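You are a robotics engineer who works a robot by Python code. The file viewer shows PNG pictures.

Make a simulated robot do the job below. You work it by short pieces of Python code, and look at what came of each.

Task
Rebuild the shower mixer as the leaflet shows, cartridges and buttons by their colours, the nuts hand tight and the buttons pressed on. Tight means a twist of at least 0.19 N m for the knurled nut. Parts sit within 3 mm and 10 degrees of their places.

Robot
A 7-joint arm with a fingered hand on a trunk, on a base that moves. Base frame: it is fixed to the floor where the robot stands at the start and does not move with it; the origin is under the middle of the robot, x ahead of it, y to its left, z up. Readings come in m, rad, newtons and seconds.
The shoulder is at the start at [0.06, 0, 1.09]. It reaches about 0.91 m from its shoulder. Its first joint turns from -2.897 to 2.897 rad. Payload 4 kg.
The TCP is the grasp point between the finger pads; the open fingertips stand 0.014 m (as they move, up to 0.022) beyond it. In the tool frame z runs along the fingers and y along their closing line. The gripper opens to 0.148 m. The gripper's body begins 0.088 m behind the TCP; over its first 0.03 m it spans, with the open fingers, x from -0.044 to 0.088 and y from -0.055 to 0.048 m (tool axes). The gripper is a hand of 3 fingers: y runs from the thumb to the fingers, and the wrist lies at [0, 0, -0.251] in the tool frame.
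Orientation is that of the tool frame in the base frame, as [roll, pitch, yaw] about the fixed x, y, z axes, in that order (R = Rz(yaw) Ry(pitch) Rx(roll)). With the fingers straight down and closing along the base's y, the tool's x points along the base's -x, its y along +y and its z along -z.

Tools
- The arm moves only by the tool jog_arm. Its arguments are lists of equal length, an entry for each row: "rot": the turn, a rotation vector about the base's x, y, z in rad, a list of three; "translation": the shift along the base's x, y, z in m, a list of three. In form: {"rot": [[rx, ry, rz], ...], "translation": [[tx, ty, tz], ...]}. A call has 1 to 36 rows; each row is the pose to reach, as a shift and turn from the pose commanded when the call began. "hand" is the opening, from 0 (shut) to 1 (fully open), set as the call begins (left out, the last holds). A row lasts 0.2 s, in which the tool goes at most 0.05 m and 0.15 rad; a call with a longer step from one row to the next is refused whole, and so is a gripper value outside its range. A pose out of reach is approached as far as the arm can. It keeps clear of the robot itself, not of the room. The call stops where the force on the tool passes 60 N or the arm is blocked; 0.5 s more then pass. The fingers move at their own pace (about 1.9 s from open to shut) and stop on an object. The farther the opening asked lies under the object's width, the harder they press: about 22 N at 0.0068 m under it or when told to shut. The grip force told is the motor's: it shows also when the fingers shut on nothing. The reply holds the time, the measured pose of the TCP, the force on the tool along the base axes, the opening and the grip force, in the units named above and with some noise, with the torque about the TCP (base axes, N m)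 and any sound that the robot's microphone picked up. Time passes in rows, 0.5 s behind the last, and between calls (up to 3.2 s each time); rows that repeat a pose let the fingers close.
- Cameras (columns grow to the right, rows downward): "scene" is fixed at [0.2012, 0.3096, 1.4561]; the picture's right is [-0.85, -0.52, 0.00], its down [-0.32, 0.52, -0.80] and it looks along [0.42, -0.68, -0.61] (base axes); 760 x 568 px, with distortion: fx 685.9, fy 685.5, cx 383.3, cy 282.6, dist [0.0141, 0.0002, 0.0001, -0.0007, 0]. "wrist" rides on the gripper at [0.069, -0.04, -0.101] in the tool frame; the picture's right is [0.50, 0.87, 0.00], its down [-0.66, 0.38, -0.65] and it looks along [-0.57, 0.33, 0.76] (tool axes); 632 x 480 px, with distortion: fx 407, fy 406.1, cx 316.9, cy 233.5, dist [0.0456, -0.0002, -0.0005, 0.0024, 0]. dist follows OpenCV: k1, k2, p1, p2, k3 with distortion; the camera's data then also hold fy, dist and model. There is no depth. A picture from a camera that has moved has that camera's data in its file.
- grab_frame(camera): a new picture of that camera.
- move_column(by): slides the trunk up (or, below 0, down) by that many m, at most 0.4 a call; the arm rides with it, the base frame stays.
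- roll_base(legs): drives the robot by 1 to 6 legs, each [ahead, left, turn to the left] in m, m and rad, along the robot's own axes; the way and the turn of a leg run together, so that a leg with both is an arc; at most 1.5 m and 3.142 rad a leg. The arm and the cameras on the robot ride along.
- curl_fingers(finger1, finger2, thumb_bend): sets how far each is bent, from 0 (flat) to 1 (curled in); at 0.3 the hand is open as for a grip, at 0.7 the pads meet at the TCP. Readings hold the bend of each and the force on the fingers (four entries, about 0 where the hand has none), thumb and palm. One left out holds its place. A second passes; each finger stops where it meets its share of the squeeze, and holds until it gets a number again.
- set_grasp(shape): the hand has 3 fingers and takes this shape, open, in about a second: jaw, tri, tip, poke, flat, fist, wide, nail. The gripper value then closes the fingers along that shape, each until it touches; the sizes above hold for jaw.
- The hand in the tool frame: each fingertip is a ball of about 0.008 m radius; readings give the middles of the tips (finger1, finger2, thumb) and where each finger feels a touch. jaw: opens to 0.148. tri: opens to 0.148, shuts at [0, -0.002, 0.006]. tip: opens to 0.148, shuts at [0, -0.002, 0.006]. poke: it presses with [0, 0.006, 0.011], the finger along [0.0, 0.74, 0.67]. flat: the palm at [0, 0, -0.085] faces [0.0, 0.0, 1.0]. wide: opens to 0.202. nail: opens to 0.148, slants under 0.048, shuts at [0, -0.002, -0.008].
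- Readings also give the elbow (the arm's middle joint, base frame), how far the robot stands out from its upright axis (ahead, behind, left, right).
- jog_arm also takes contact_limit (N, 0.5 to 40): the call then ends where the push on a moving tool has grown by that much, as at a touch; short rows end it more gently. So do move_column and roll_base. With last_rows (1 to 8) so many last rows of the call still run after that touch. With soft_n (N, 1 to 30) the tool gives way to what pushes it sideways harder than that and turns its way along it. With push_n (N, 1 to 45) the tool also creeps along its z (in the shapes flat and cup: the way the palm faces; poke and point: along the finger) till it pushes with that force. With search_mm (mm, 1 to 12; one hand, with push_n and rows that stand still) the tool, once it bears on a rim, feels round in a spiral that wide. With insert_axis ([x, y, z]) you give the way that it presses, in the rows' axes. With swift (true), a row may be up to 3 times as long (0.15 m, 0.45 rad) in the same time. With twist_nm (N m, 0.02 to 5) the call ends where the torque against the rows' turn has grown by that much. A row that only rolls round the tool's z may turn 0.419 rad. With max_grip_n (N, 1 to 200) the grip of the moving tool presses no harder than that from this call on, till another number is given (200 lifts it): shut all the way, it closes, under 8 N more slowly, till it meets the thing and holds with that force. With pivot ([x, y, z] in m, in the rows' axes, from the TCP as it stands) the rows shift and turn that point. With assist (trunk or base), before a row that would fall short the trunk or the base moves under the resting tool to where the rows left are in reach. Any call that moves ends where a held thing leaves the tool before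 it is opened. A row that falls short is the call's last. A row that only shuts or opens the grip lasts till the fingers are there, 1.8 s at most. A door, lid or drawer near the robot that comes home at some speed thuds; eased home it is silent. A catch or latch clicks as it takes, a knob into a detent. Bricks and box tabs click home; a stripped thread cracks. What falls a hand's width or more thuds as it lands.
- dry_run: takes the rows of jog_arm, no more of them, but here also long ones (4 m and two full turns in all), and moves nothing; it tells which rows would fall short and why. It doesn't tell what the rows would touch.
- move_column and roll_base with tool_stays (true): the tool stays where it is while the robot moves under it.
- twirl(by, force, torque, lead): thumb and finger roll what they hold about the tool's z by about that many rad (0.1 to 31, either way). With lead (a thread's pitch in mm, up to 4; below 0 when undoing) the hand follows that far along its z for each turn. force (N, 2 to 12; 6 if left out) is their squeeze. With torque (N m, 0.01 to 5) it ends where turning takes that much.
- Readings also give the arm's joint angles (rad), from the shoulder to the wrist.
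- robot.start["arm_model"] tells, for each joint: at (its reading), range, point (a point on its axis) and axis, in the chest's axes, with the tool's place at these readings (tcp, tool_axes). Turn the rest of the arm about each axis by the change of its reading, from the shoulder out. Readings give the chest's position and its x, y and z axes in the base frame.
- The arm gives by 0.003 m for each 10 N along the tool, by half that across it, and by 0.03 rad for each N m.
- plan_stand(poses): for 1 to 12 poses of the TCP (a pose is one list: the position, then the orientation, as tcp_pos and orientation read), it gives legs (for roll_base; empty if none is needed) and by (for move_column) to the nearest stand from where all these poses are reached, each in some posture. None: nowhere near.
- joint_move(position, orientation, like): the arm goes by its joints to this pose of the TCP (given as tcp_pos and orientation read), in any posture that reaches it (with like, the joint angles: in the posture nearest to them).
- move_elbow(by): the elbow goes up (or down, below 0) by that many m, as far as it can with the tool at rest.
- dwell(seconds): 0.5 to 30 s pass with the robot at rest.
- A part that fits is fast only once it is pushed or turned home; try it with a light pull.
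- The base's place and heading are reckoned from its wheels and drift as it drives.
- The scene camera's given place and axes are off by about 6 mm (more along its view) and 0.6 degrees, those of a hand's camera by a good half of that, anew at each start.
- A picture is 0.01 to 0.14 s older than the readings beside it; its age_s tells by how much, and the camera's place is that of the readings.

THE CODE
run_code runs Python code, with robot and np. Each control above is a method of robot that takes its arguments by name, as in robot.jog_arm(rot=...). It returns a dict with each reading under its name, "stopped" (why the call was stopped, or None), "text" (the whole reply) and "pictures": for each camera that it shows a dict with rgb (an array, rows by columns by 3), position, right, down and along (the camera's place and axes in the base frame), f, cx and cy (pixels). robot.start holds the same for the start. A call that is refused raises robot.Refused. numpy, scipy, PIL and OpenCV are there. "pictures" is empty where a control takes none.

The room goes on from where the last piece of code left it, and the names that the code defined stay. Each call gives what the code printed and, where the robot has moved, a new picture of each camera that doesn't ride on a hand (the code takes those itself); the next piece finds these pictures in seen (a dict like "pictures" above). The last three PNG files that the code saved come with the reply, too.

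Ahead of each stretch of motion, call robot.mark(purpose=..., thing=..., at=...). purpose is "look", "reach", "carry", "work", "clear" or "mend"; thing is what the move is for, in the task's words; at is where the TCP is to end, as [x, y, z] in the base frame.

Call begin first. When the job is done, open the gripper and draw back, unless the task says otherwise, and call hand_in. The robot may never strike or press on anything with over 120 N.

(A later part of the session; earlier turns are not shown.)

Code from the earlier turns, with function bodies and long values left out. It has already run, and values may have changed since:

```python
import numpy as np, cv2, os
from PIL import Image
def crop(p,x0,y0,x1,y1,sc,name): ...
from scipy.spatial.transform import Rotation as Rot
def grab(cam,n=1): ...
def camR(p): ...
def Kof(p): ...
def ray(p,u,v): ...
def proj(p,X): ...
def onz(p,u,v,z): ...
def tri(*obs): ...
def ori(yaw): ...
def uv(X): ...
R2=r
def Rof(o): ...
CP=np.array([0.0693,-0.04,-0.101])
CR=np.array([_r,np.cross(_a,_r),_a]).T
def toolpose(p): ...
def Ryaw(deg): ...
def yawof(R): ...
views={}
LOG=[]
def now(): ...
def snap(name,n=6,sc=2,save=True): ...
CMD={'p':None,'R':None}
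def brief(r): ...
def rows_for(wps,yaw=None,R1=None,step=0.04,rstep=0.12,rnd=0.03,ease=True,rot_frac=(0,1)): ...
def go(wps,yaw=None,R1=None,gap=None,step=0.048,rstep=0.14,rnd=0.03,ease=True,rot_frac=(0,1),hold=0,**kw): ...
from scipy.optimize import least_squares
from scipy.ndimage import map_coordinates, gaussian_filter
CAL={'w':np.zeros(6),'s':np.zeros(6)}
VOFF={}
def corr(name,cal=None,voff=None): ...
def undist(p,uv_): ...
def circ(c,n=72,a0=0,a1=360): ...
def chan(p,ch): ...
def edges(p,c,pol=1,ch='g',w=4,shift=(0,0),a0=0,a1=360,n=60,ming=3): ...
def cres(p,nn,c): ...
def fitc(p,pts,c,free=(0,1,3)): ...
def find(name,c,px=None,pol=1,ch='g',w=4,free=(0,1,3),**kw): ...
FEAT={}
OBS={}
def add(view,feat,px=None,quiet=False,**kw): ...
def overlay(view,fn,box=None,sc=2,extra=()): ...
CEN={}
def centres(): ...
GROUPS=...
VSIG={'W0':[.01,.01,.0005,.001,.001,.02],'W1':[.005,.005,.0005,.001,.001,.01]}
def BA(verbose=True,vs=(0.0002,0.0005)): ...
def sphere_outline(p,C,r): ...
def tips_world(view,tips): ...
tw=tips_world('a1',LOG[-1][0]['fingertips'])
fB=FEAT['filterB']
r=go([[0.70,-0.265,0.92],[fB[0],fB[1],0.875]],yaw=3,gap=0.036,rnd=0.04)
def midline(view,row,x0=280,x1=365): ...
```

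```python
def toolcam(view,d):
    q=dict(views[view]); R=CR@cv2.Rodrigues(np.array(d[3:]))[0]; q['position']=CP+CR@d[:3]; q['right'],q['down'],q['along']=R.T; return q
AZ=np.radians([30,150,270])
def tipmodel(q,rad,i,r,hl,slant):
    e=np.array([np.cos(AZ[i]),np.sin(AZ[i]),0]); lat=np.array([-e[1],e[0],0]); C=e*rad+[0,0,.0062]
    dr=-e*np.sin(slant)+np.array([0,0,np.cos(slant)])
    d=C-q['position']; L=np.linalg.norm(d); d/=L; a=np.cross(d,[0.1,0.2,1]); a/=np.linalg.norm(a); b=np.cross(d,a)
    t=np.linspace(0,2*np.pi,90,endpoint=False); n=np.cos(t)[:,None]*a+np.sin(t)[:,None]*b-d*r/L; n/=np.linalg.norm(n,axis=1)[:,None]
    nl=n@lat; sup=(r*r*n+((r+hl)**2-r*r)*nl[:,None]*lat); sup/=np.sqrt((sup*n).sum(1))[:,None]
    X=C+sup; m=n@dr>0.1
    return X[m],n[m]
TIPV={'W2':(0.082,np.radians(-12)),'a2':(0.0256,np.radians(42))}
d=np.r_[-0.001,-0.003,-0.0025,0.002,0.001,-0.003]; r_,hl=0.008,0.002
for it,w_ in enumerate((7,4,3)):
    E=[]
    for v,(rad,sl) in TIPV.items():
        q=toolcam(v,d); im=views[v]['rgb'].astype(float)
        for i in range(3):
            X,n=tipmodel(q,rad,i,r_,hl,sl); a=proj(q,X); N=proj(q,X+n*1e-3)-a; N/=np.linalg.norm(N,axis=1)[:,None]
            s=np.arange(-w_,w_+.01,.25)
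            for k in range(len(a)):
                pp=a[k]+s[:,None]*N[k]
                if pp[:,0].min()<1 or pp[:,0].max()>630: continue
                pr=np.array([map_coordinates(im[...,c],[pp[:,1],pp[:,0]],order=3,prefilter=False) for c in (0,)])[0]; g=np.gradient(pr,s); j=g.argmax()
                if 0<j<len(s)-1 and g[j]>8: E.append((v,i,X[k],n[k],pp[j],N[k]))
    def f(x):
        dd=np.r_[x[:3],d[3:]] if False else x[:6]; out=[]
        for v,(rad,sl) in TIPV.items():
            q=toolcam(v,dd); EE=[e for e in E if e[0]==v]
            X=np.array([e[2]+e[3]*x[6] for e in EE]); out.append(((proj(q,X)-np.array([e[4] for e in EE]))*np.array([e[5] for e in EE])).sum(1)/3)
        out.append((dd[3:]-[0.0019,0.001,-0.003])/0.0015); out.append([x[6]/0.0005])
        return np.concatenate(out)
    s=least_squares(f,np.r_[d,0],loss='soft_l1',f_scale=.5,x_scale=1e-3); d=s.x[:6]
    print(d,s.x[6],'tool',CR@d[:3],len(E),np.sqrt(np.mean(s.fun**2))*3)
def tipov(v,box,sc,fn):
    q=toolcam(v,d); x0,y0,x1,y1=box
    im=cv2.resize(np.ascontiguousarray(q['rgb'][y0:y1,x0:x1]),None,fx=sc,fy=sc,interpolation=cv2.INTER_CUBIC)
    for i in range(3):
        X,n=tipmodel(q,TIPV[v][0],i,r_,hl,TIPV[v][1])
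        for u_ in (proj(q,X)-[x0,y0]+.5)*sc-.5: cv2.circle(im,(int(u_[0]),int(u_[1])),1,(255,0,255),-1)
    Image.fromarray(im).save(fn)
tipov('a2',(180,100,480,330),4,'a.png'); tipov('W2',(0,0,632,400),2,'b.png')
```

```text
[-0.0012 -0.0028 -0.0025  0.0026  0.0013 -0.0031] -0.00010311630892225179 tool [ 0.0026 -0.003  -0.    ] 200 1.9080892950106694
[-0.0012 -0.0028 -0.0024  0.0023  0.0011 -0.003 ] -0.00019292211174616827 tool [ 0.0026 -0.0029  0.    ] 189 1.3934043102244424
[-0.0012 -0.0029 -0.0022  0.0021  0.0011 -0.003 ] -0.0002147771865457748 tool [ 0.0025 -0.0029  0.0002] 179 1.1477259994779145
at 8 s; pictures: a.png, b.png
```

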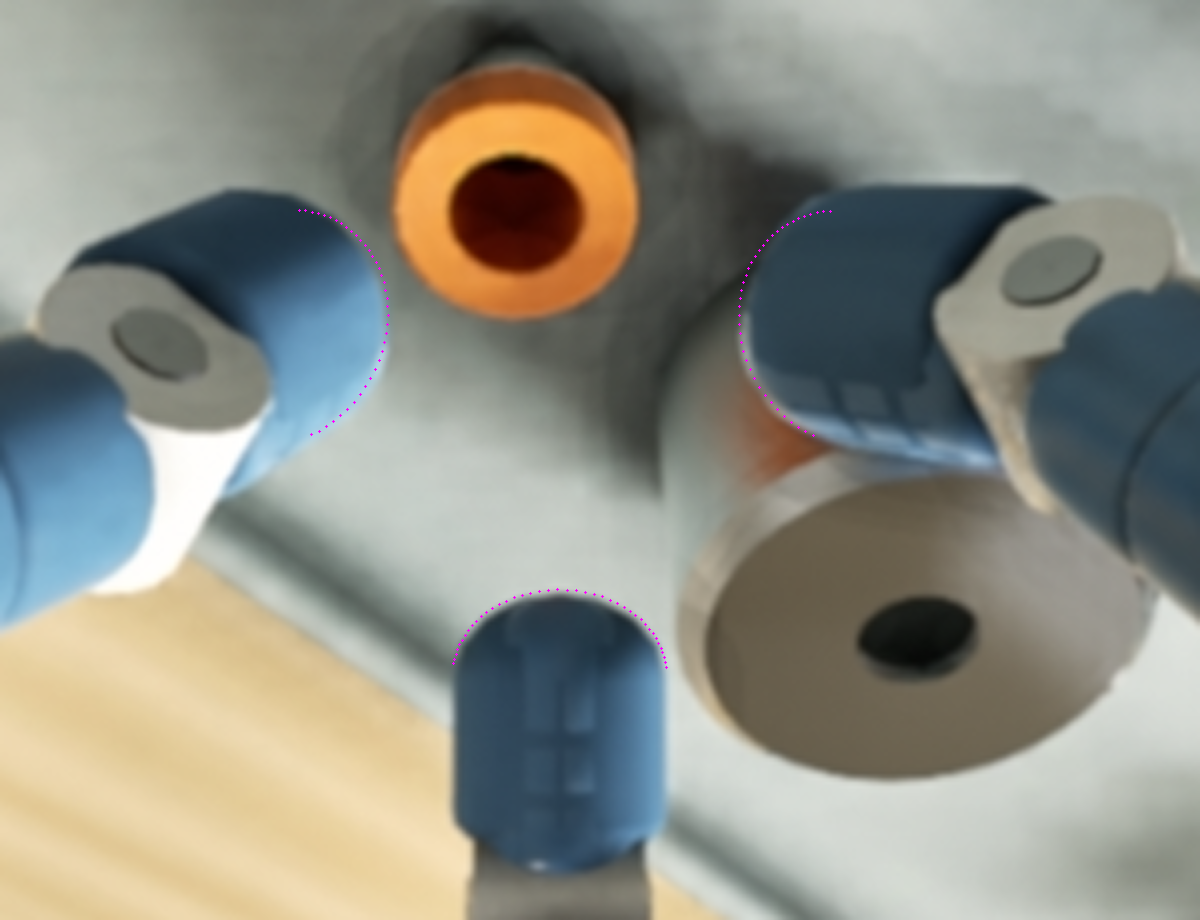

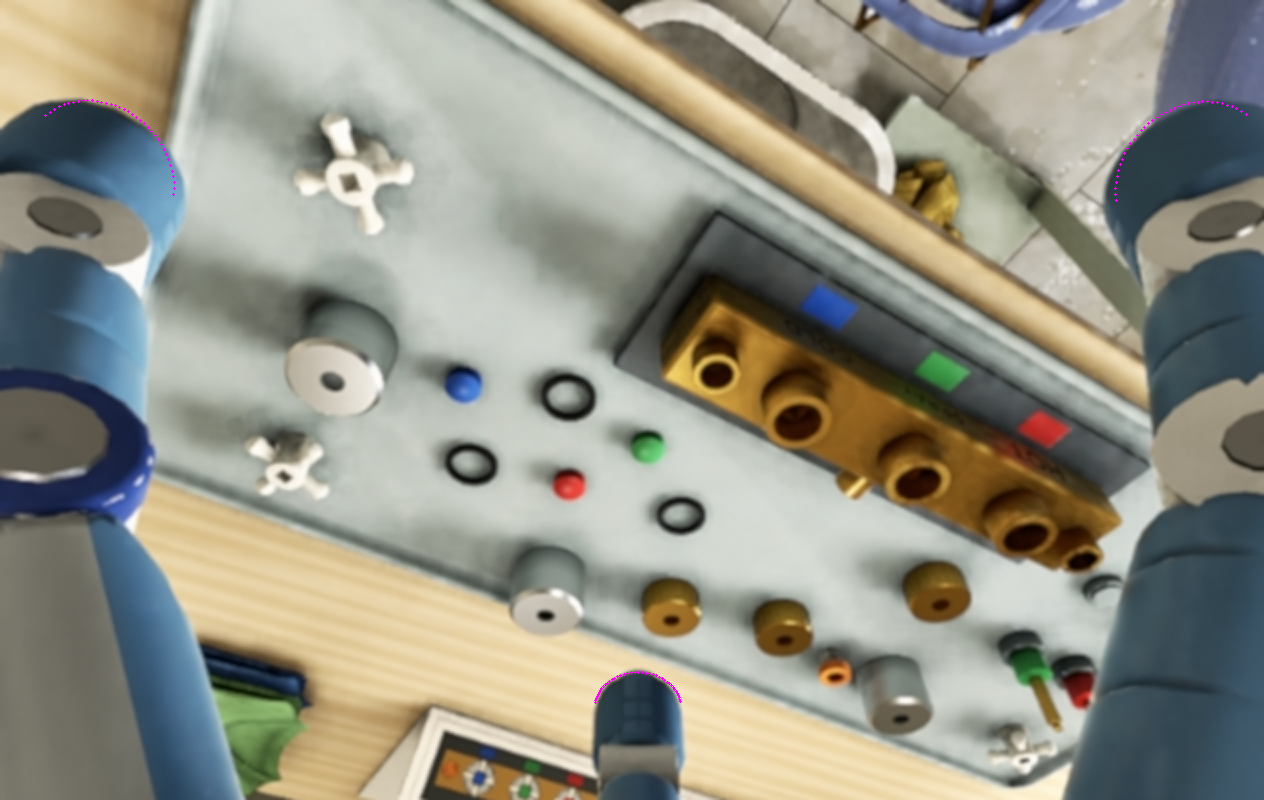

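```python
WPRI=[d.copy(),np.array([.0006]*3+[.002]*3)]
import inspect
def fuse(name,cmd=True,r=None):
    """view pose := mean of the camera's pose, the reading and (in free air) the command"""
    p=views[name]; r=r or LOG[-1][0]
    ps=[toolpose(p),(np.array(r['tcp_pos']),Rof(r['orientation']))]
    if cmd is True: ps.append((CMD['p'],CMD['R']))
    elif cmd is not False: ps.append(cmd)
    pm=np.mean([a for a,b in ps],0); Rm=Rot.from_matrix([b for a,b in ps]).mean().as_matrix()
    p['raw']=ps; p['position']=pm+Rm@CP; p['right'],p['down'],p['along']=(Rm@CR).T
fuse('a2'); fuse('a1',(np.array([.45,-.44,1.0]),Ryaw(0)),LOG[0][0]); fuse('W2',False,R2)
def BA(verbose=True,vs=(0.0005,0.0012)):
    centres()
    keys=[k for k in CEN if k in OBS]
    fs=sorted({k for v,k in keys}); vn=sorted({v for v,k in keys if views[v]['f']<600})
    x0=np.r_[CAL['w'],CAL['s'],np.concatenate([VOFF.get(v,np.zeros(6)) for v in vn]),np.concatenate([FEAT[k][:3] for k in fs])]
    byv={}
    for v,k in keys: byv.setdefault(v,[]).append(k)
    F0={k:FEAT[k][:3].copy() for k in fs}
    base={v:(camR(views[v]),np.array(views[v]['position'])) for v in byv}
    NN={v:undist(views[v],[CEN[(v,k)][0] for k in byv[v]])[:,:2] for v in byv}
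    SG={v:np.array([CEN[(v,k)][1] for k in byv[v]]) for v in byv}
    def un(x):
        return {'w':x[:6],'s':x[6:12]},{v:x[12+6*i:18+6*i] for i,v in enumerate(vn)},{k:x[12+6*len(vn)+3*i:15+6*len(vn)+3*i] for i,k in enumerate(fs)}
    def f(x,det=False):
        cal,vo,F=un(x); out=[]; D={}
        for v in byv:
            R,o=base[v]; d=cal['s'] if views[v]['f']>600 else cal['w']
            o=o+R@d[:3]; R=R@cv2.Rodrigues(d[3:])[0]
            if v in vo: o=o+vo[v][:3]; R=cv2.Rodrigues(vo[v][3:])[0]@R
            Xc=(np.array([F[k] for k in byv[v]])-o)@R
            e=(Xc[:,:2]/Xc[:,2:]-NN[v])*views[v]['f']; D[v]=e; out.append((e/SG[v][:,None]).ravel())
        if det: return D
        out+= [(cal['w']-WPRI[0])/WPRI[1],cal['s']/([.008]*3+[.015]*3)]
        for v in vn: out.append(vo[v]/np.array(VSIG.get(v,[vs[0]]*3+[vs[1]]*3)))
        for g in GROUPS:
            zs=[F[k][2] for k in g if k in F]
            if len(zs)>1: out.append((np.array(zs)-np.mean(zs))/0.0002)
        for k in fs: out.append((F[k]-F0[k])/0.03)
        return np.concatenate(out)
    s=least_squares(f,x0,loss='soft_l1',f_scale=2,x_scale=1e-3)
    cal,vo,F=un(s.x); CAL.update(cal); VOFF.update(vo)
    cov=np.linalg.inv(s.jac.T@s.jac); sd=un(np.sqrt(np.diag(cov)))
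    for k in fs: FEAT[k][:3]=F[k]
    if verbose:
        print('cost %.1f'%s.cost,len(s.fun),'w',cal['w'],'+-',sd[0]['w'])
        D=f(s.x,True)
        for v in list(byv)[-4:]: print(v,'rms %.2f'%np.sqrt((D[v]**2).mean()),VOFF.get(v,''),[(k,e.round(1).tolist()) for k,e in zip(byv[v],D[v]) if np.abs(e).max()>0.7])
        for k in (fs if verbose is True else verbose): print(k,F[k],'+-',sd[2][k],'r %.4f'%np.median([CEN[(v,kk)][3] for v,kk in keys if kk==k]))
VSIG['W0']=[.01,.01,.001,.0015,.0015,.02]; VSIG['W1']=[.005,.005,.001,.0015,.0015,.01]
BA(['filterB','port2','ring1'])
fB=FEAT['filterB'].copy()
r=go([[fB[0],fB[1],0.858],[fB[0],fB[1],fB[2]+0.0025]],step=0.02,rnd=0.01,contact_limit=6)
snap('a3'); fuse('a3')
```

```text
cost 7.7 236 w [-0.0012 -0.003  -0.0023  0.0025  0.0007 -0.0028] +- [0.0006 0.0006 0.0006 0.0013 0.0012 0.0015]
W1 rms 0.09 [-0.0001 -0.0002  0.0003 -0.0004  0.0008  0.0003] []
W2 rms 0.06 [-0.      0.0003 -0.0001 -0.0003  0.      0.0006] []
a1 rms 0.09 [ 0.0001 -0.0007 -0.0003  0.0001  0.0002 -0.0009] []
a2 rms 0.11 [-0.0001  0.0003  0.0002  0.0003  0.      0.0001] []
filterB [ 0.7274 -0.2521  0.8287] +- [0.001  0.0009 0.0011] r 0.0054
port2 [ 0.4593 -0.4646  0.868 ] +- [0.0008 0.0007 0.001 ] r 0.0085
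ring1 [ 0.6159 -0.4245  0.8061] +- [0.0012 0.0009 0.0013] r 0.0178
t 10.6 tcp [ 0.7273 -0.25    0.8314] yaw 3.0 tilt [0.0016 0.0002] F [0.1, 0.6, 0.6] T [-0.01, 0.03, 0.02] gap 0.035 grip 0.0 [0.0, 0.0, 0.1, 0.0, 0.0, 0.0] STOP: None
   | joints allow a turn about the tool's z of: [5.236, -1.92]
at 11 s; pictures: scene, w_a3.png
```

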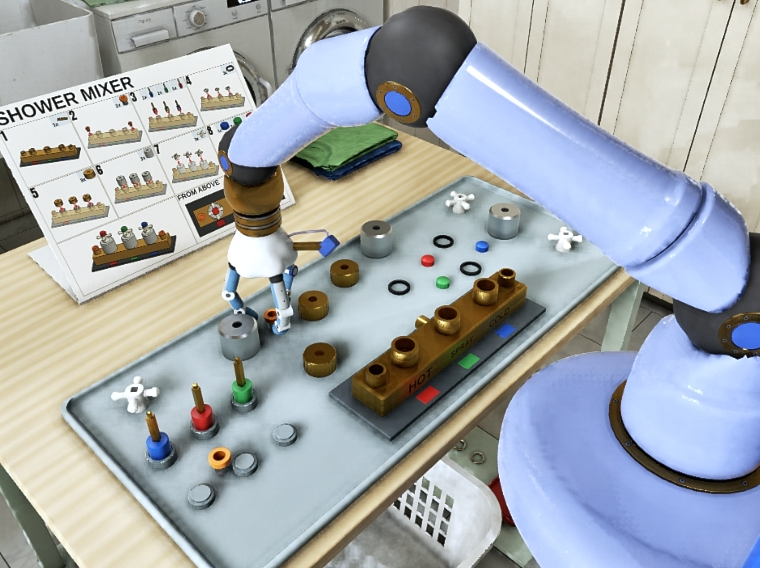

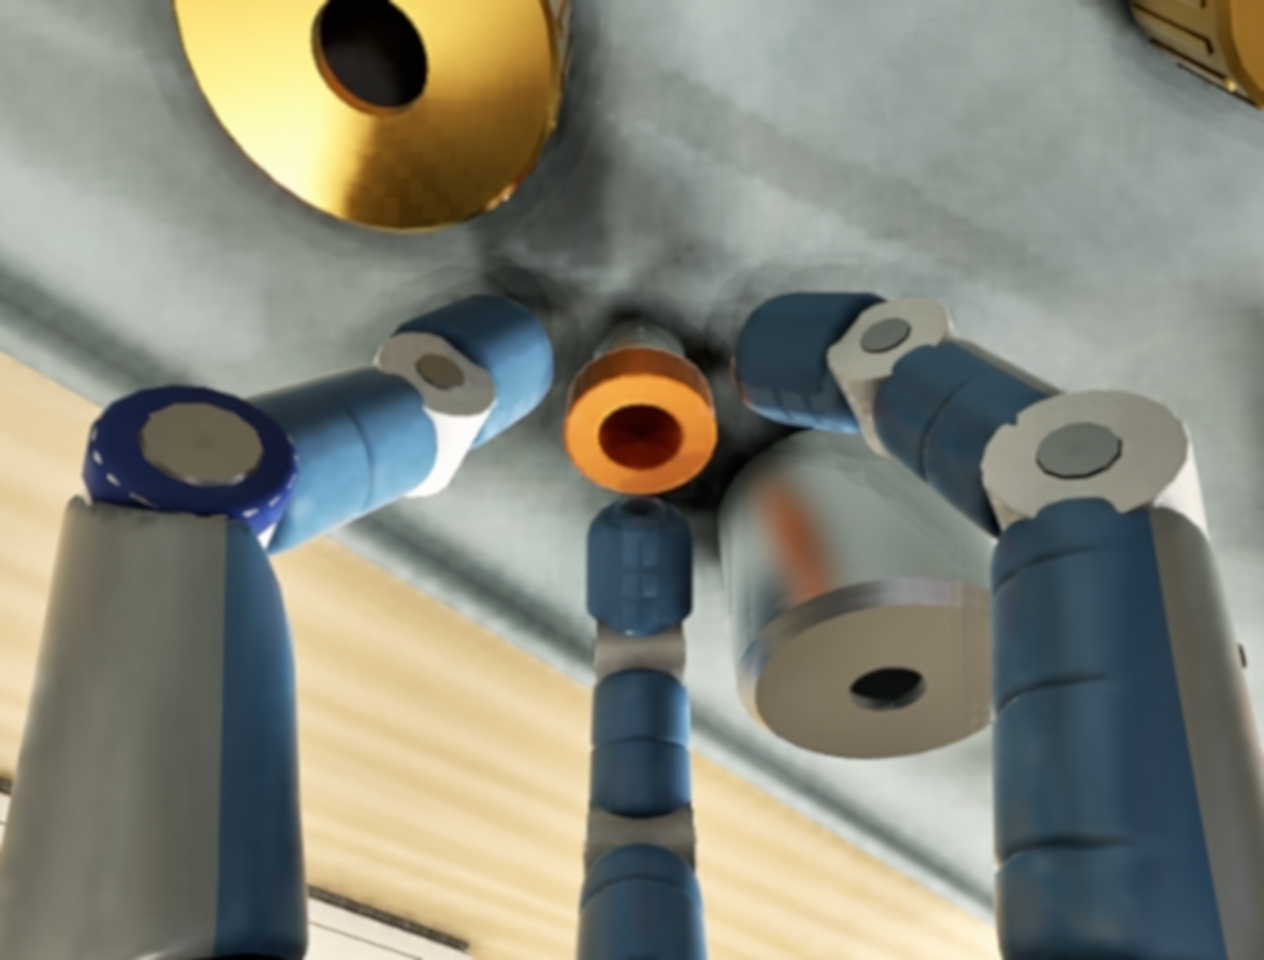

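```python
add('a3','filterB',(320,218),ch='r',w=4); add('a3','nut2',(184,22),ch='r',w=5); add('a3','sl1',(444,344),ch='r',w=3)
del OBS[('a3','nut2')]
BA(['filterB','port2'])
def vpose(view):
    q=corr(view); d=CAL['w']; Rc=np.array([q['right'],q['down'],q['along']]).T
    Rt=Rc@(CR@cv2.Rodrigues(d[3:])[0]).T; return q['position']-Rt@(CP+CR@d[:3]),Rt
def intool(view,X):
    p,R=vpose(view); return R.T@(np.array(X[:3])-p)
print('in tool',intool('a3',FEAT['filterB']))
c,pts,e=find('a3',np.r_[FEAT['filterB'][:3],0.012],pol=-1,ch='rb',a0=-60,a1=120); print(c,len(pts))
def grip(n,gap=0.0,rows=1,**kw):
    r=robot.jog_arm(rot=[[0,0,0]]*rows,translation=[[0,0,0]]*rows,hand=gap/0.148,max_grip_n=n,**kw); brief(r); print(r['fingertips']); return r
r=grip(8)
snap('a4'); fuse('a4')
```

```text
a3 filterB [ 0.7262 -0.2521  0.8287  0.0068] 60 rms 0.12
a3 nut2 [ 0.6968 -0.3093  0.8279  0.0066] 43 rms 0.26
a3 sl1 [ 0.7371 -0.193   0.8479  0.0064] 55 rms 0.24
cost 8.9 246 w [-0.0012 -0.003  -0.0023  0.0031  0.0011 -0.003 ] +- [0.0006 0.0006 0.0006 0.0012 0.0012 0.0015]
W2 rms 0.06 [-0.      0.0003 -0.0001 -0.0003  0.0001  0.0007] []
a1 rms 0.10 [ 0.0001 -0.0006 -0.0004  0.0002  0.0003 -0.0008] []
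a2 rms 0.07 [-0.0004  0.0004 -0.      0.0004  0.0004  0.0002] []
a3 rms 0.05 [ 0.0004 -0.0001  0.0003 -0.     -0.0004 -0.    ] []
filterB [ 0.7271 -0.2519  0.8283] +- [0.0008 0.0008 0.0009] r 0.0059
port2 [ 0.4591 -0.4645  0.8677] +- [0.0007 0.0007 0.0009] r 0.0085
in tool [ 0.0008 -0.0006  0.0032]
[ 0.727  -0.2519  0.8283  0.0124] 60
t 11.7 tcp [ 0.7271 -0.2501  0.8312] yaw 3.0 tilt [0.0014 0.0004] F [-0.5, 1.0, 0.5] T [-0.02, 0.0, 0.01] gap 0.0212 grip 8.0 [5.5, 5.2, 0.0, 0.0, 5.0, 0.0] STOP: None
   | mean force: [-0.19, -0.04, 0.16]
   | touch: [[0.0109, 0.0068, 0.0046], [-0.0116, 0.006, 0.005], [-0.0004, -0.0109, 0.0065]]
   | joints allow a turn about the tool's z of: [5.236, -1.92]
[[0.0162, 0.0097, 0.0053], [-0.0151, 0.0101, 0.0049], [-0.0004, -0.017, 0.0063]]
at 12 s; pictures: scene, w_a4.png
```

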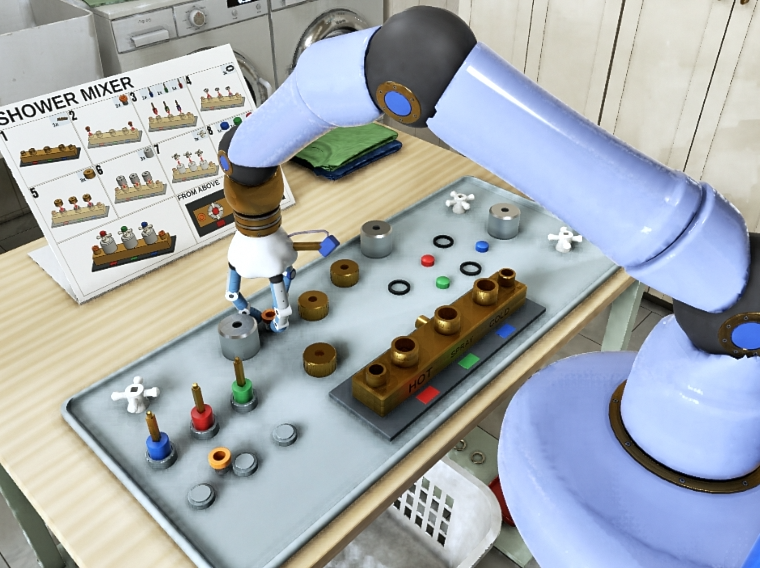

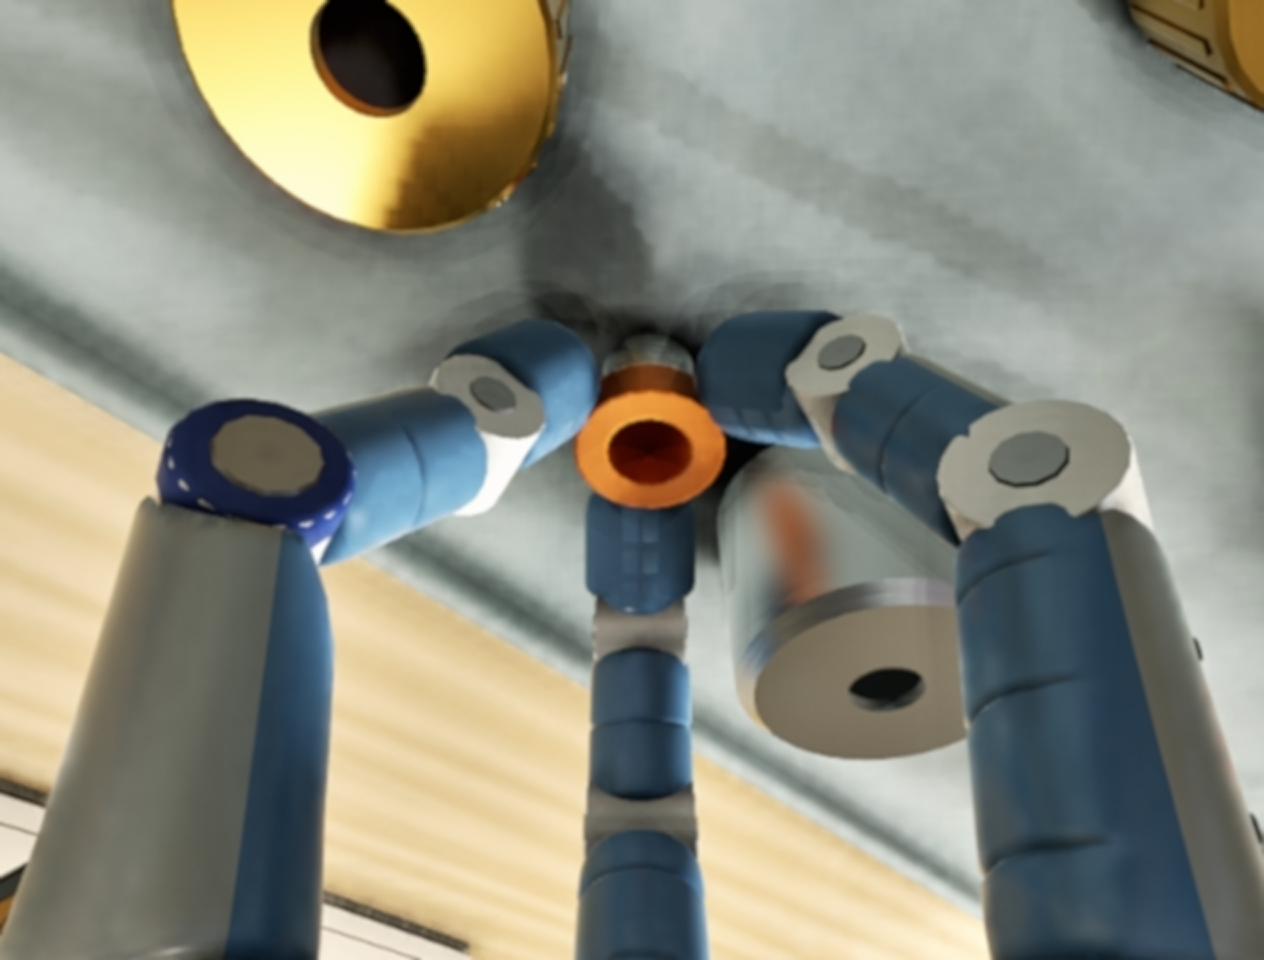

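```python
AM=robot.start['arm_model']
def FK(q,chest=None):
    R=np.eye(3); t=np.zeros(3)
    for a,p_,dq in zip(AM['axis'],AM['point'],np.array(q)-AM['at']):
        a=np.array(a)/np.linalg.norm(a); Ri=Rot.from_rotvec(a*dq).as_matrix(); p_=np.array(p_)
        t=t+R@(p_-Ri@p_); R=R@Ri
    return R@np.array(AM['tcp'])+t,R@np.array(AM['tool_axes']).T
for r_,p_,R_ in LOG:
    pf,Rf=FK(r_['joint angles']); Rc=Rot.from_euler('z',-0.2127).as_matrix()
    print('cam',p_,'read-cam',np.array(r_['tcp_pos'])-p_,'fk-cam',Rc@pf+[0.1133,-0.2332,1.09]-p_,r_['chest position'],Rot.from_matrix(Rc@Rf@R_.T).as_rotvec())
for v in ('a1','a2','a3','a4'): print(v,[x[0] for x in views[v]['raw']],vpose(v)[0])
def held(view,r0,z0,px,pol=1,ch='r',w=4,free=(0,1,2),**kw):
    """level circle of known radius, in the tool frame"""
    q=toolcam(view,CAL['w']); c=np.r_[onz(q,*px,z0),r0] if px is not None else np.array([0,0,z0,r0])
    for ww in (w,max(2,w/2),2):
        pts=edges(q,c,pol,ch,ww,**kw); c,e=fitc(q,pts,c,free)
    return c,len(pts),round(float(np.sqrt(np.mean(np.clip(e,-1,1)**2))),2)
print(held('a3',0.0068,0.003,(320,218))); print(held('a4',0.0068,0.003,(325,226)))
print(held('a3',0.0124,0.003,(320,218),pol=-1,ch='rb',a0=60,a1=240,free=(0,1))); print(held('a4',0.0124,0.003,(325,226),pol=-1,ch='rb',a0=60,a1=240,free=(0,1)))
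overlay('a4','a.png',(260,140,400,280),8)
```

```text
cam [ 0.4499 -0.4392  0.9977] read-cam [0.0005 0.0012 0.0024] fk-cam [-0.0008 -0.0004  0.0013] [0.1131, -0.2331, 1.0903] [-0.0022  0.0012 -0.0003]
cam [ 0.7256 -0.2479  0.8764] read-cam [-0.0009 -0.0014 -0.0012] fk-cam [-0.0021 -0.0002  0.0003] [0.1133, -0.2331, 1.0901] [-0.001  -0.002  -0.0023]
cam [ 0.7273 -0.25    0.8314] read-cam [ 0.0001 -0.0012 -0.0004] fk-cam [-0.0015 -0.0021  0.0012] [0.1133, -0.2329, 1.0901] [-0.0012  0.0005 -0.0009]
cam [ 0.7271 -0.2501  0.8312] read-cam [ 0.0001 -0.0012 -0.0002] fk-cam [-0.0014 -0.0021  0.0013] [0.1133, -0.2331, 1.0901] [-0.0017  0.0006  0.0001]
a1 [array([ 0.4499, -0.4392,  0.9977]), array([ 0.4504, -0.438 ,  1.0001]), array([ 0.45, -0.44,  1.  ])] [ 0.4502 -0.4397  0.9988]
a2 [array([ 0.7256, -0.2479,  0.8764]), array([ 0.7247, -0.2493,  0.8752]), array([ 0.7253, -0.2483,  0.875 ])] [ 0.7247 -0.2481  0.8755]
a3 [array([ 0.7273, -0.25  ,  0.8314]), array([ 0.7274, -0.2512,  0.831 ]), array([ 0.7274, -0.2521,  0.8312])] [ 0.7278 -0.2513  0.8315]
a4 [array([ 0.7271, -0.2501,  0.8312]), array([ 0.7272, -0.2513,  0.831 ]), array([ 0.7274, -0.2521,  0.8312])] [ 0.7272 -0.2512  0.8312]
(array([ 0.0009, -0.0007,  0.003 ,  0.0068]), 60, 0.12)
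(array([0.0001, 0.0016, 0.0013, 0.0068]), 60, 0.19)
(array([ 0.001 , -0.0007,  0.003 ,  0.0124]), 60, 0.12)
(array([-0.0012,  0.0024,  0.003 ,  0.0124]), 60, 0.14)
at 12 s; pictures: a.png
```

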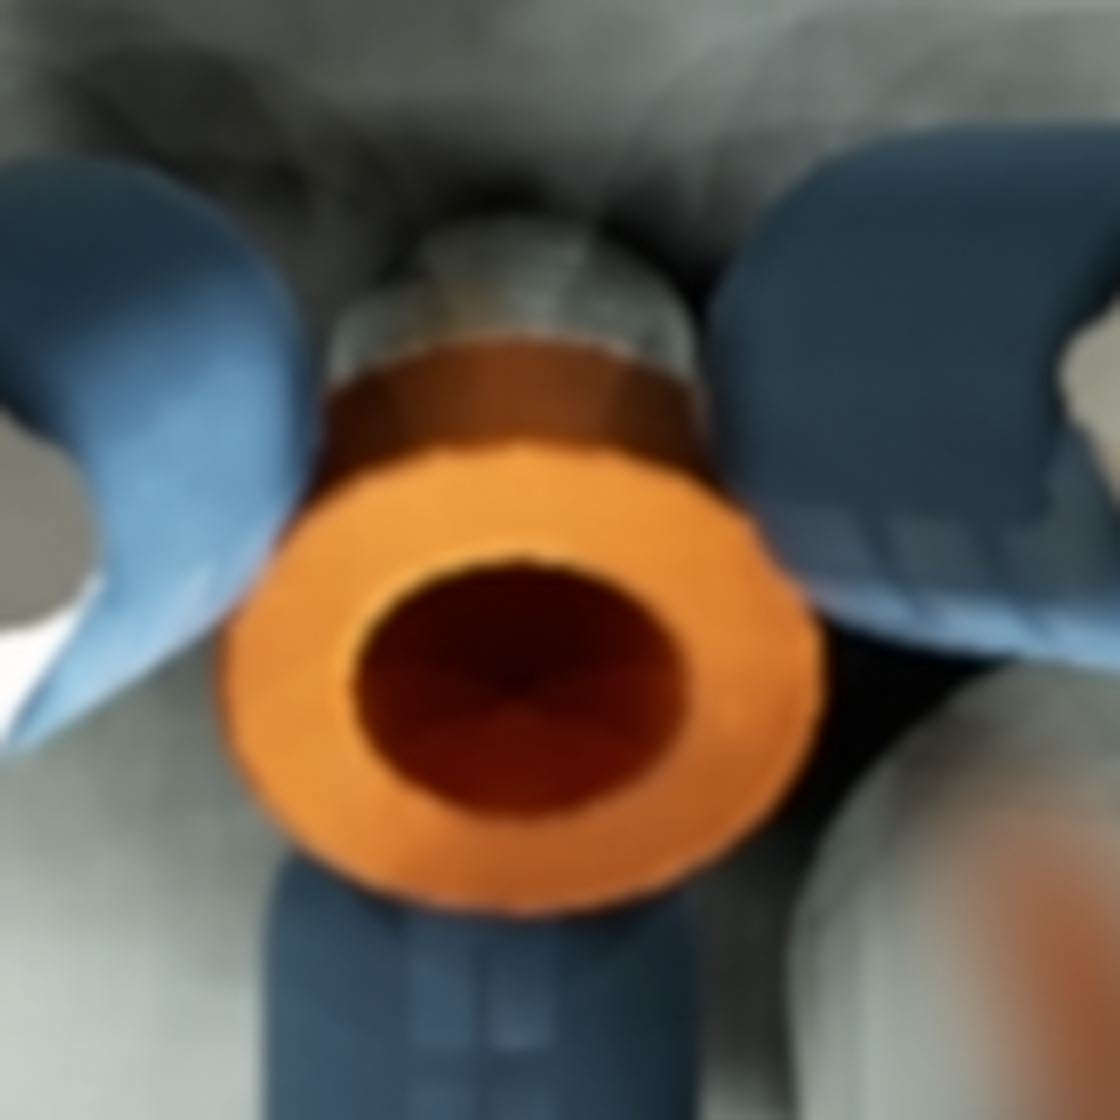

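```python
t=FEAT['port2']; p=CMD['p']
robot.mark(purpose='carry',thing='orange filter',at=[float(t[0]),float(t[1]),0.878])
off=Ryaw(-12)@np.array([-0.0005,0.002,0])
r=go([[p[0],p[1],0.90],[0.60,-0.35,0.945],[t[0]-off[0],t[1]-off[1],0.93]],yaw=-12,rot_frac=(0.15,1),rnd=0.04)
snap('a5'); fuse('a5')
add('a5','port2',ch='r',w=6)
print(held('a5',0.0068,0.003,(325,226))); print(held('a5',0.0124,0.002,(325,226),pol=-1,ch='rb',a0=60,a1=240,free=(0,1)))
BA(['port2']); print(intool('a5',FEAT['port2']))
```

```text
t 14.5 tcp [ 0.4586 -0.4659  0.9304] yaw -11.7 tilt [-0.0001  0.0008] F [1.0, 0.1, -0.2] T [0.03, 0.02, -0.01] gap 0.0209 grip 7.7 [6.9, 6.8, 0.0, 0.0, 6.5, 0.0] STOP: None
   | touch: [[0.0112, 0.0076, 0.0047], [-0.0105, 0.0062, 0.0058], [0.0005, -0.0113, 0.0061]]
   | joints allow a turn about the tool's z of: [6.109, -0.873]
a5 port2 [ 0.4585 -0.465   0.8677  0.0088] 60 rms 0.05
(array([-0.001 ,  0.002 ,  0.0026,  0.0068]), 60, 0.18)
(array([-0.0007,  0.0015,  0.002 ,  0.0124]), 60, 0.52)
cost 9.4 254 w [-0.0012 -0.003  -0.0023  0.0031  0.0011 -0.003 ] +- [0.0006 0.0006 0.0006 0.0012 0.0011 0.0014]
a1 rms 0.10 [-0.     -0.0007 -0.0005  0.0001  0.0004 -0.0008] []
a2 rms 0.06 [-0.0005  0.0004 -0.0001  0.0003  0.0004  0.0002] []
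a3 rms 0.05 [ 0.0004 -0.0002  0.0002 -0.0001 -0.0003 -0.    ] []
a5 rms 0.01 [ 0.0003  0.0002  0.0002  0.0003 -0.0003  0.0001] []
port2 [ 0.459  -0.4646  0.8675] +- [0.0007 0.0007 0.0009] r 0.0087
[-0.0002  0.001   0.063 ]
at 15 s; pictures: scene, w_a5.png
```

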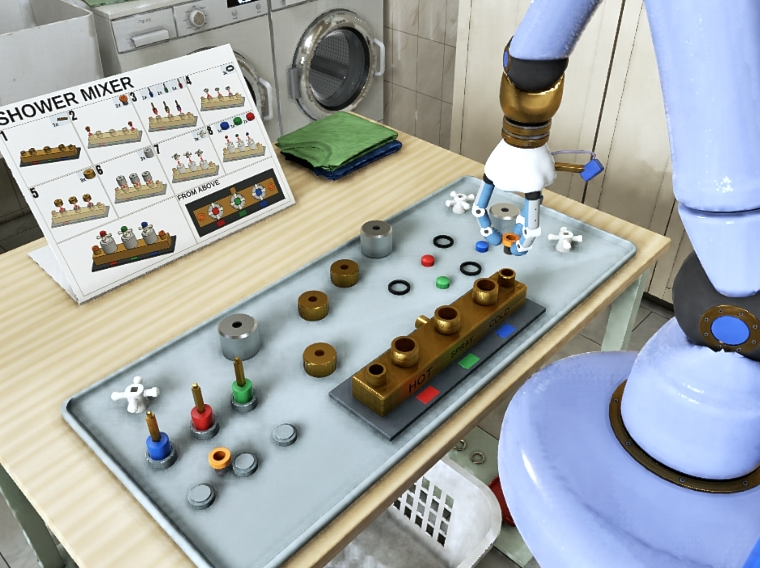

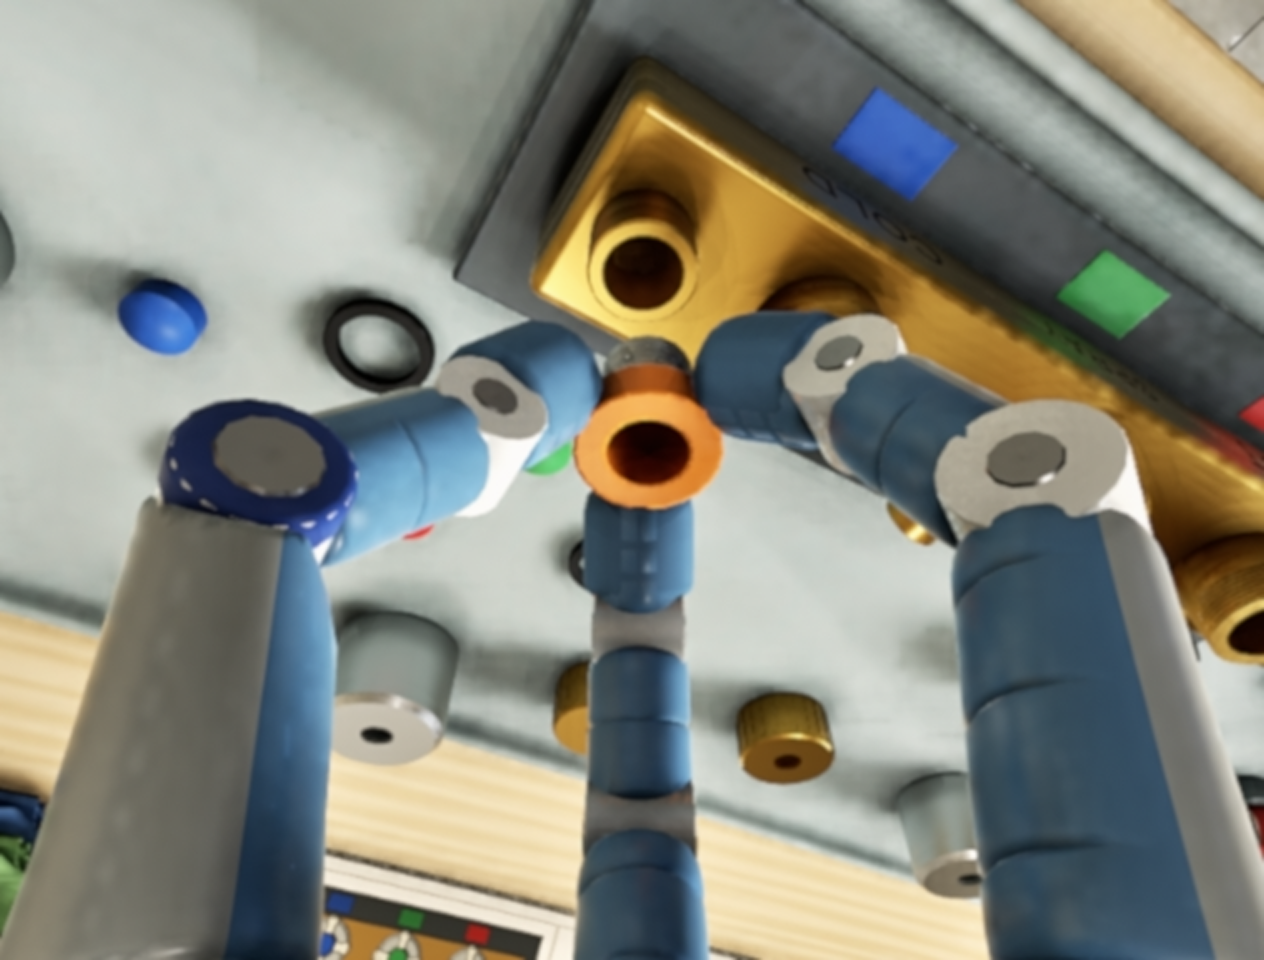

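```python
for k in ('sl2','nut2'): add('a5',k,ch='r',w=4)
p=CMD['p']+CMD['R']@np.array([0.0007,-0.0008,0])
r=go([[p[0],p[1],0.900]],step=0.02)
r=go([[p[0],p[1],0.874]],step=0.004,ease=False,contact_limit=4)
snap('a6'); fuse('a6',False)
print(held('a6',0.0068,0.003,(325,226)))
```

```text
a5 sl2 [ 0.7006 -0.4983  0.8474  0.006 ] 60 rms 0.13
a5 nut2 [ 0.697  -0.3116  0.8274  0.006 ] 60 rms 0.06
t 15.4 tcp [ 0.457  -0.4666  0.9011] yaw -11.7 tilt [0.0008 0.0038] F [-0.6, 0.1, 0.0] T [-0.01, 0.02, 0.0] gap 0.0209 grip 8.4 [7.0, 6.8, 0.1, 0.1, 6.4, 0.0] STOP: None
   | touch: [[0.011, 0.0075, 0.0051], [-0.0108, 0.0076, 0.005], [0.0002, -0.011, 0.0062]]
   | joints allow a turn about the tool's z of: [6.109, -1.92]
t 17.5 tcp [ 0.4582 -0.4665  0.8767] yaw -11.7 tilt [0.0017 0.0024] F [-0.3, -0.5, 0.9] T [0.0, 0.04, 0.0] gap 0.0213 grip 8.0 [7.3, 7.1, 0.1, 0.1, 6.7, 0.1] STOP: stopped in row 7: the force on the tool changed by as much as was asked; the commanded pose now lies on the row's line, as far along as the tool got
   | touch: [[0.0112, 0.0065, 0.005], [-0.0111, 0.0073, 0.0057], [0.0004, -0.01, 0.0066]]
   | joints allow a turn about the tool's z of: [6.109, -1.92]
   | stopped in row 7: the force on the tool changed by as much as was asked; the commanded pose now lies on the row's line, as far along as the tool got
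(array([-0.0008,  0.0024,  0.0021,  0.0068]), 60, 0.14)
at 18 s; pictures: scene, w_a6.png
```

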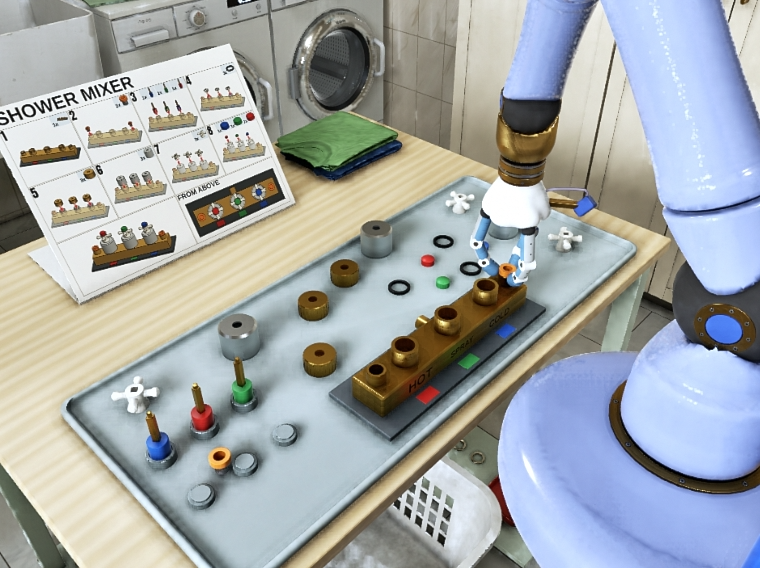

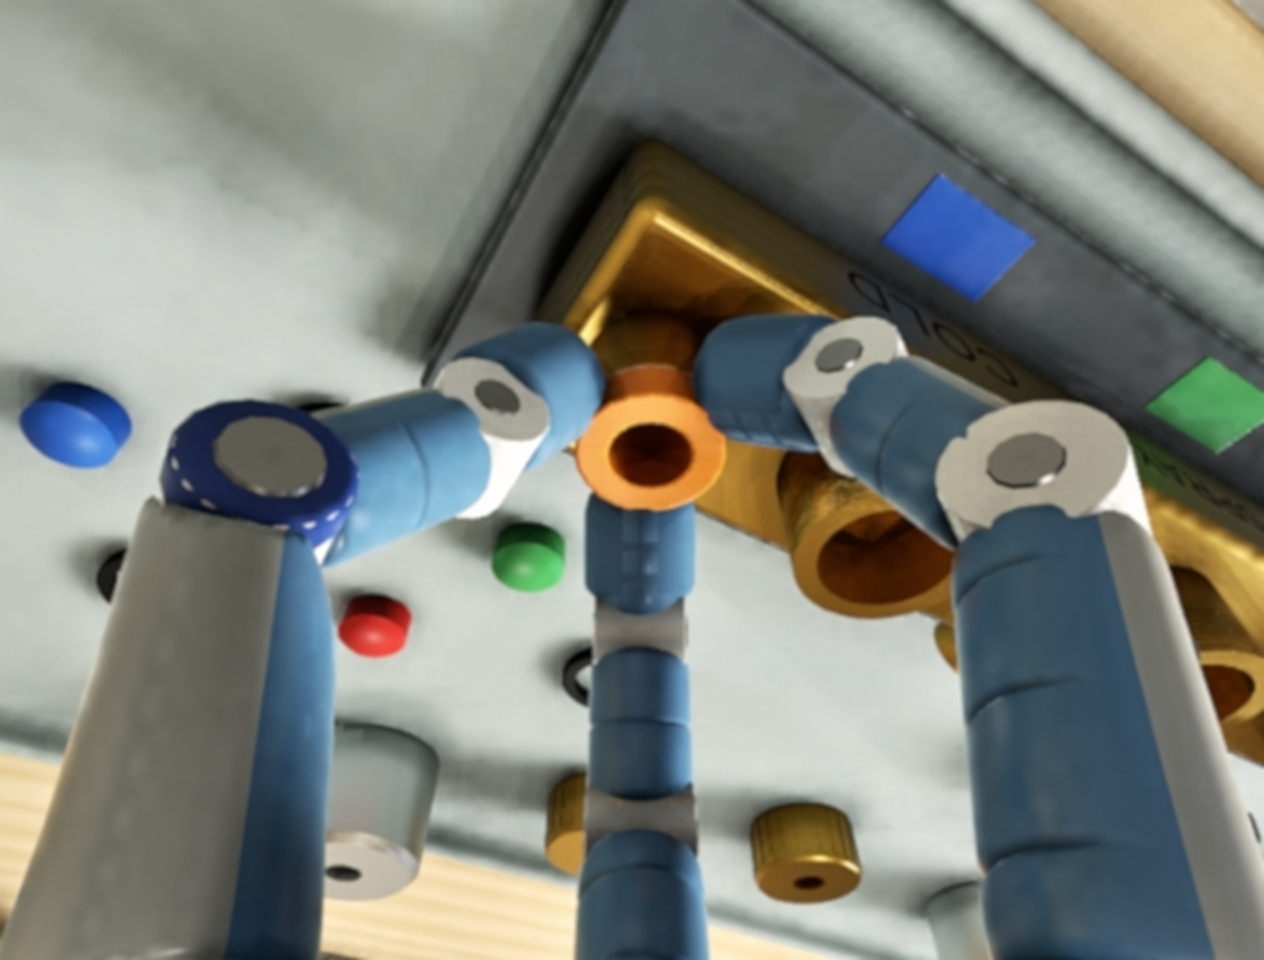

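```python
def go(wps,yaw=None,R1=None,gap=None,step=0.048,rstep=0.14,rnd=0.03,ease=True,rot_frac=(0,1),hold=0,pre=0,**kw):
    T,Rv,p1,R1=rows_for(wps,yaw,R1,step,rstep,rnd,ease,rot_frac)
    T=[[0,0,0]]*pre+T.tolist()+[T[-1].tolist()]*hold; Rv=[[0,0,0]]*pre+Rv.tolist()+[Rv[-1].tolist()]*hold
    if gap is not None: kw['hand']=float(np.clip(gap/0.148,0,1))
    p0,R0=CMD['p'].copy(),CMD['R'].copy()
    r=robot.jog_arm(rot=Rv,translation=T,**kw)
    pm,Rm=now(); pm=(pm+np.array(r['tcp_pos']))/2
    if 'push_n' in kw or 'soft_n' in kw: CMD['p'],CMD['R']=pm,R1
    elif r['stopped']:
        TT=np.vstack([[0,0,0],T]); RR=np.vstack([[0,0,0],Rv]); s=np.linspace(0,len(TT)-1,2000)
        Ti=np.array([np.interp(s,np.arange(len(TT)),TT[:,k]) for k in range(3)]).T; Ri=np.array([np.interp(s,np.arange(len(TT)),RR[:,k]) for k in range(3)]).T
        rm=Rot.from_matrix(Rm@R0.T).as_rotvec()
        j=(np.linalg.norm(Ti+p0-pm,axis=1)**2+(0.1*np.linalg.norm(Ri-rm,axis=1))**2).argmin()
        CMD['p'],CMD['R']=p0+Ti[j],Rot.from_rotvec(Ri[j]).as_matrix()@R0
    else: CMD['p'],CMD['R']=p1,R1
    brief(r); return r
def brief(r):
    p,R=now(); LOG.append((r,p,R))
    tilt=Rot.from_matrix(R@Ryaw(yawof(R)).T).as_rotvec()
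    print('t %.1f'%r['time_s'],'tcp',(p+r['tcp_pos'])/2,'cmd',CMD['p'],'yaw %.1f'%yawof(R),'tilt',tilt[:2],'F',r['force'],'T',r['ft_torque'],'gap',r['finger_gap'],'grip',r['finger_force'],r['finger forces'])
    known=('time_s','tcp_pos','orientation','force','ft_torque','finger_gap','finger_force','shape','bend','finger forces','fingertips','joint angles','elbow','trunk travel','robot x','stands out','chest')
    for l in r['text'].split('\n'):
        if not l.startswith(known): print('   |',l)
CMD['p']=np.array([p[0],p[1],0.8768]); CMD['R']=Ryaw(-12)
robot.mark(purpose='clear',thing='orange filter',at=[float(p[0]),float(p[1]),0.915])
r=go([[p[0],p[1],0.912]],gap=0.036,pre=2,step=0.03)
fA=FEAT['filterA']
robot.mark(purpose='reach',thing='second orange filter',at=[float(fA[0]),float(fA[1]),0.83])
r=go([[0.50,-0.33,0.935],[0.60,-0.05,0.925],[fA[0],fA[1],0.878]],yaw=25,rnd=0.04,rot_frac=(0,0.85))
snap('b1'); fuse('b1')
add('b1','filterA',ch='r',w=8); BA(['filterA']); print(intool('b1',FEAT['filterA']))
```

```text
t 19.7 tcp [ 0.4572 -0.4663  0.912 ] cmd [ 0.4574 -0.467   0.912 ] yaw -11.6 tilt [0.0016 0.0018] F [0.0, 0.6, 0.8] T [-0.01, -0.01, 0.01] gap 0.0365 grip 0.1 [0.0, 0.0, 0.0, 0.0, 0.0, 0.0]
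   | joints allow a turn about the tool's z of: [6.109, -1.92]
t 23.1 tcp [ 0.6223 -0.0201  0.8794] cmd [ 0.6221 -0.0215  0.878 ] yaw 25.0 tilt [0.0009 0.0001] F [-0.5, 0.4, 0.8] T [0.02, 0.0, 0.01] gap 0.0365 grip 0.0 [0.1, 0.0, 0.1, 0.0, 0.0, 0.1]
   | joints allow a turn about the tool's z of: [5.236, -2.094]
b1 filterA [ 0.621  -0.0207  0.8282  0.0067] 60 rms 0.06
cost 13.7 266 w [-0.0013 -0.0032 -0.0024  0.003   0.0018 -0.0042] +- [0.0006 0.0006 0.0006 0.0011 0.0011 0.0013]
a2 rms 0.06 [-0.0006  0.0006 -0.0001  0.0004  0.0005  0.0003] []
a3 rms 0.05 [ 0.0003  0.      0.0001 -0.     -0.0002  0.    ] []
a5 rms 0.05 [ 0.0001  0.      0.0004  0.0008 -0.0008  0.0023] []
b1 rms 0.01 [ 0.0004 -0.0003 -0.     -0.0003 -0.0003 -0.0002] []
filterA [ 0.6215 -0.0212  0.8279] +- [0.0008 0.0008 0.0009] r 0.0067
[0.0013 0.0002 0.051 ]
at 23 s; pictures: scene, w_b1.png
```

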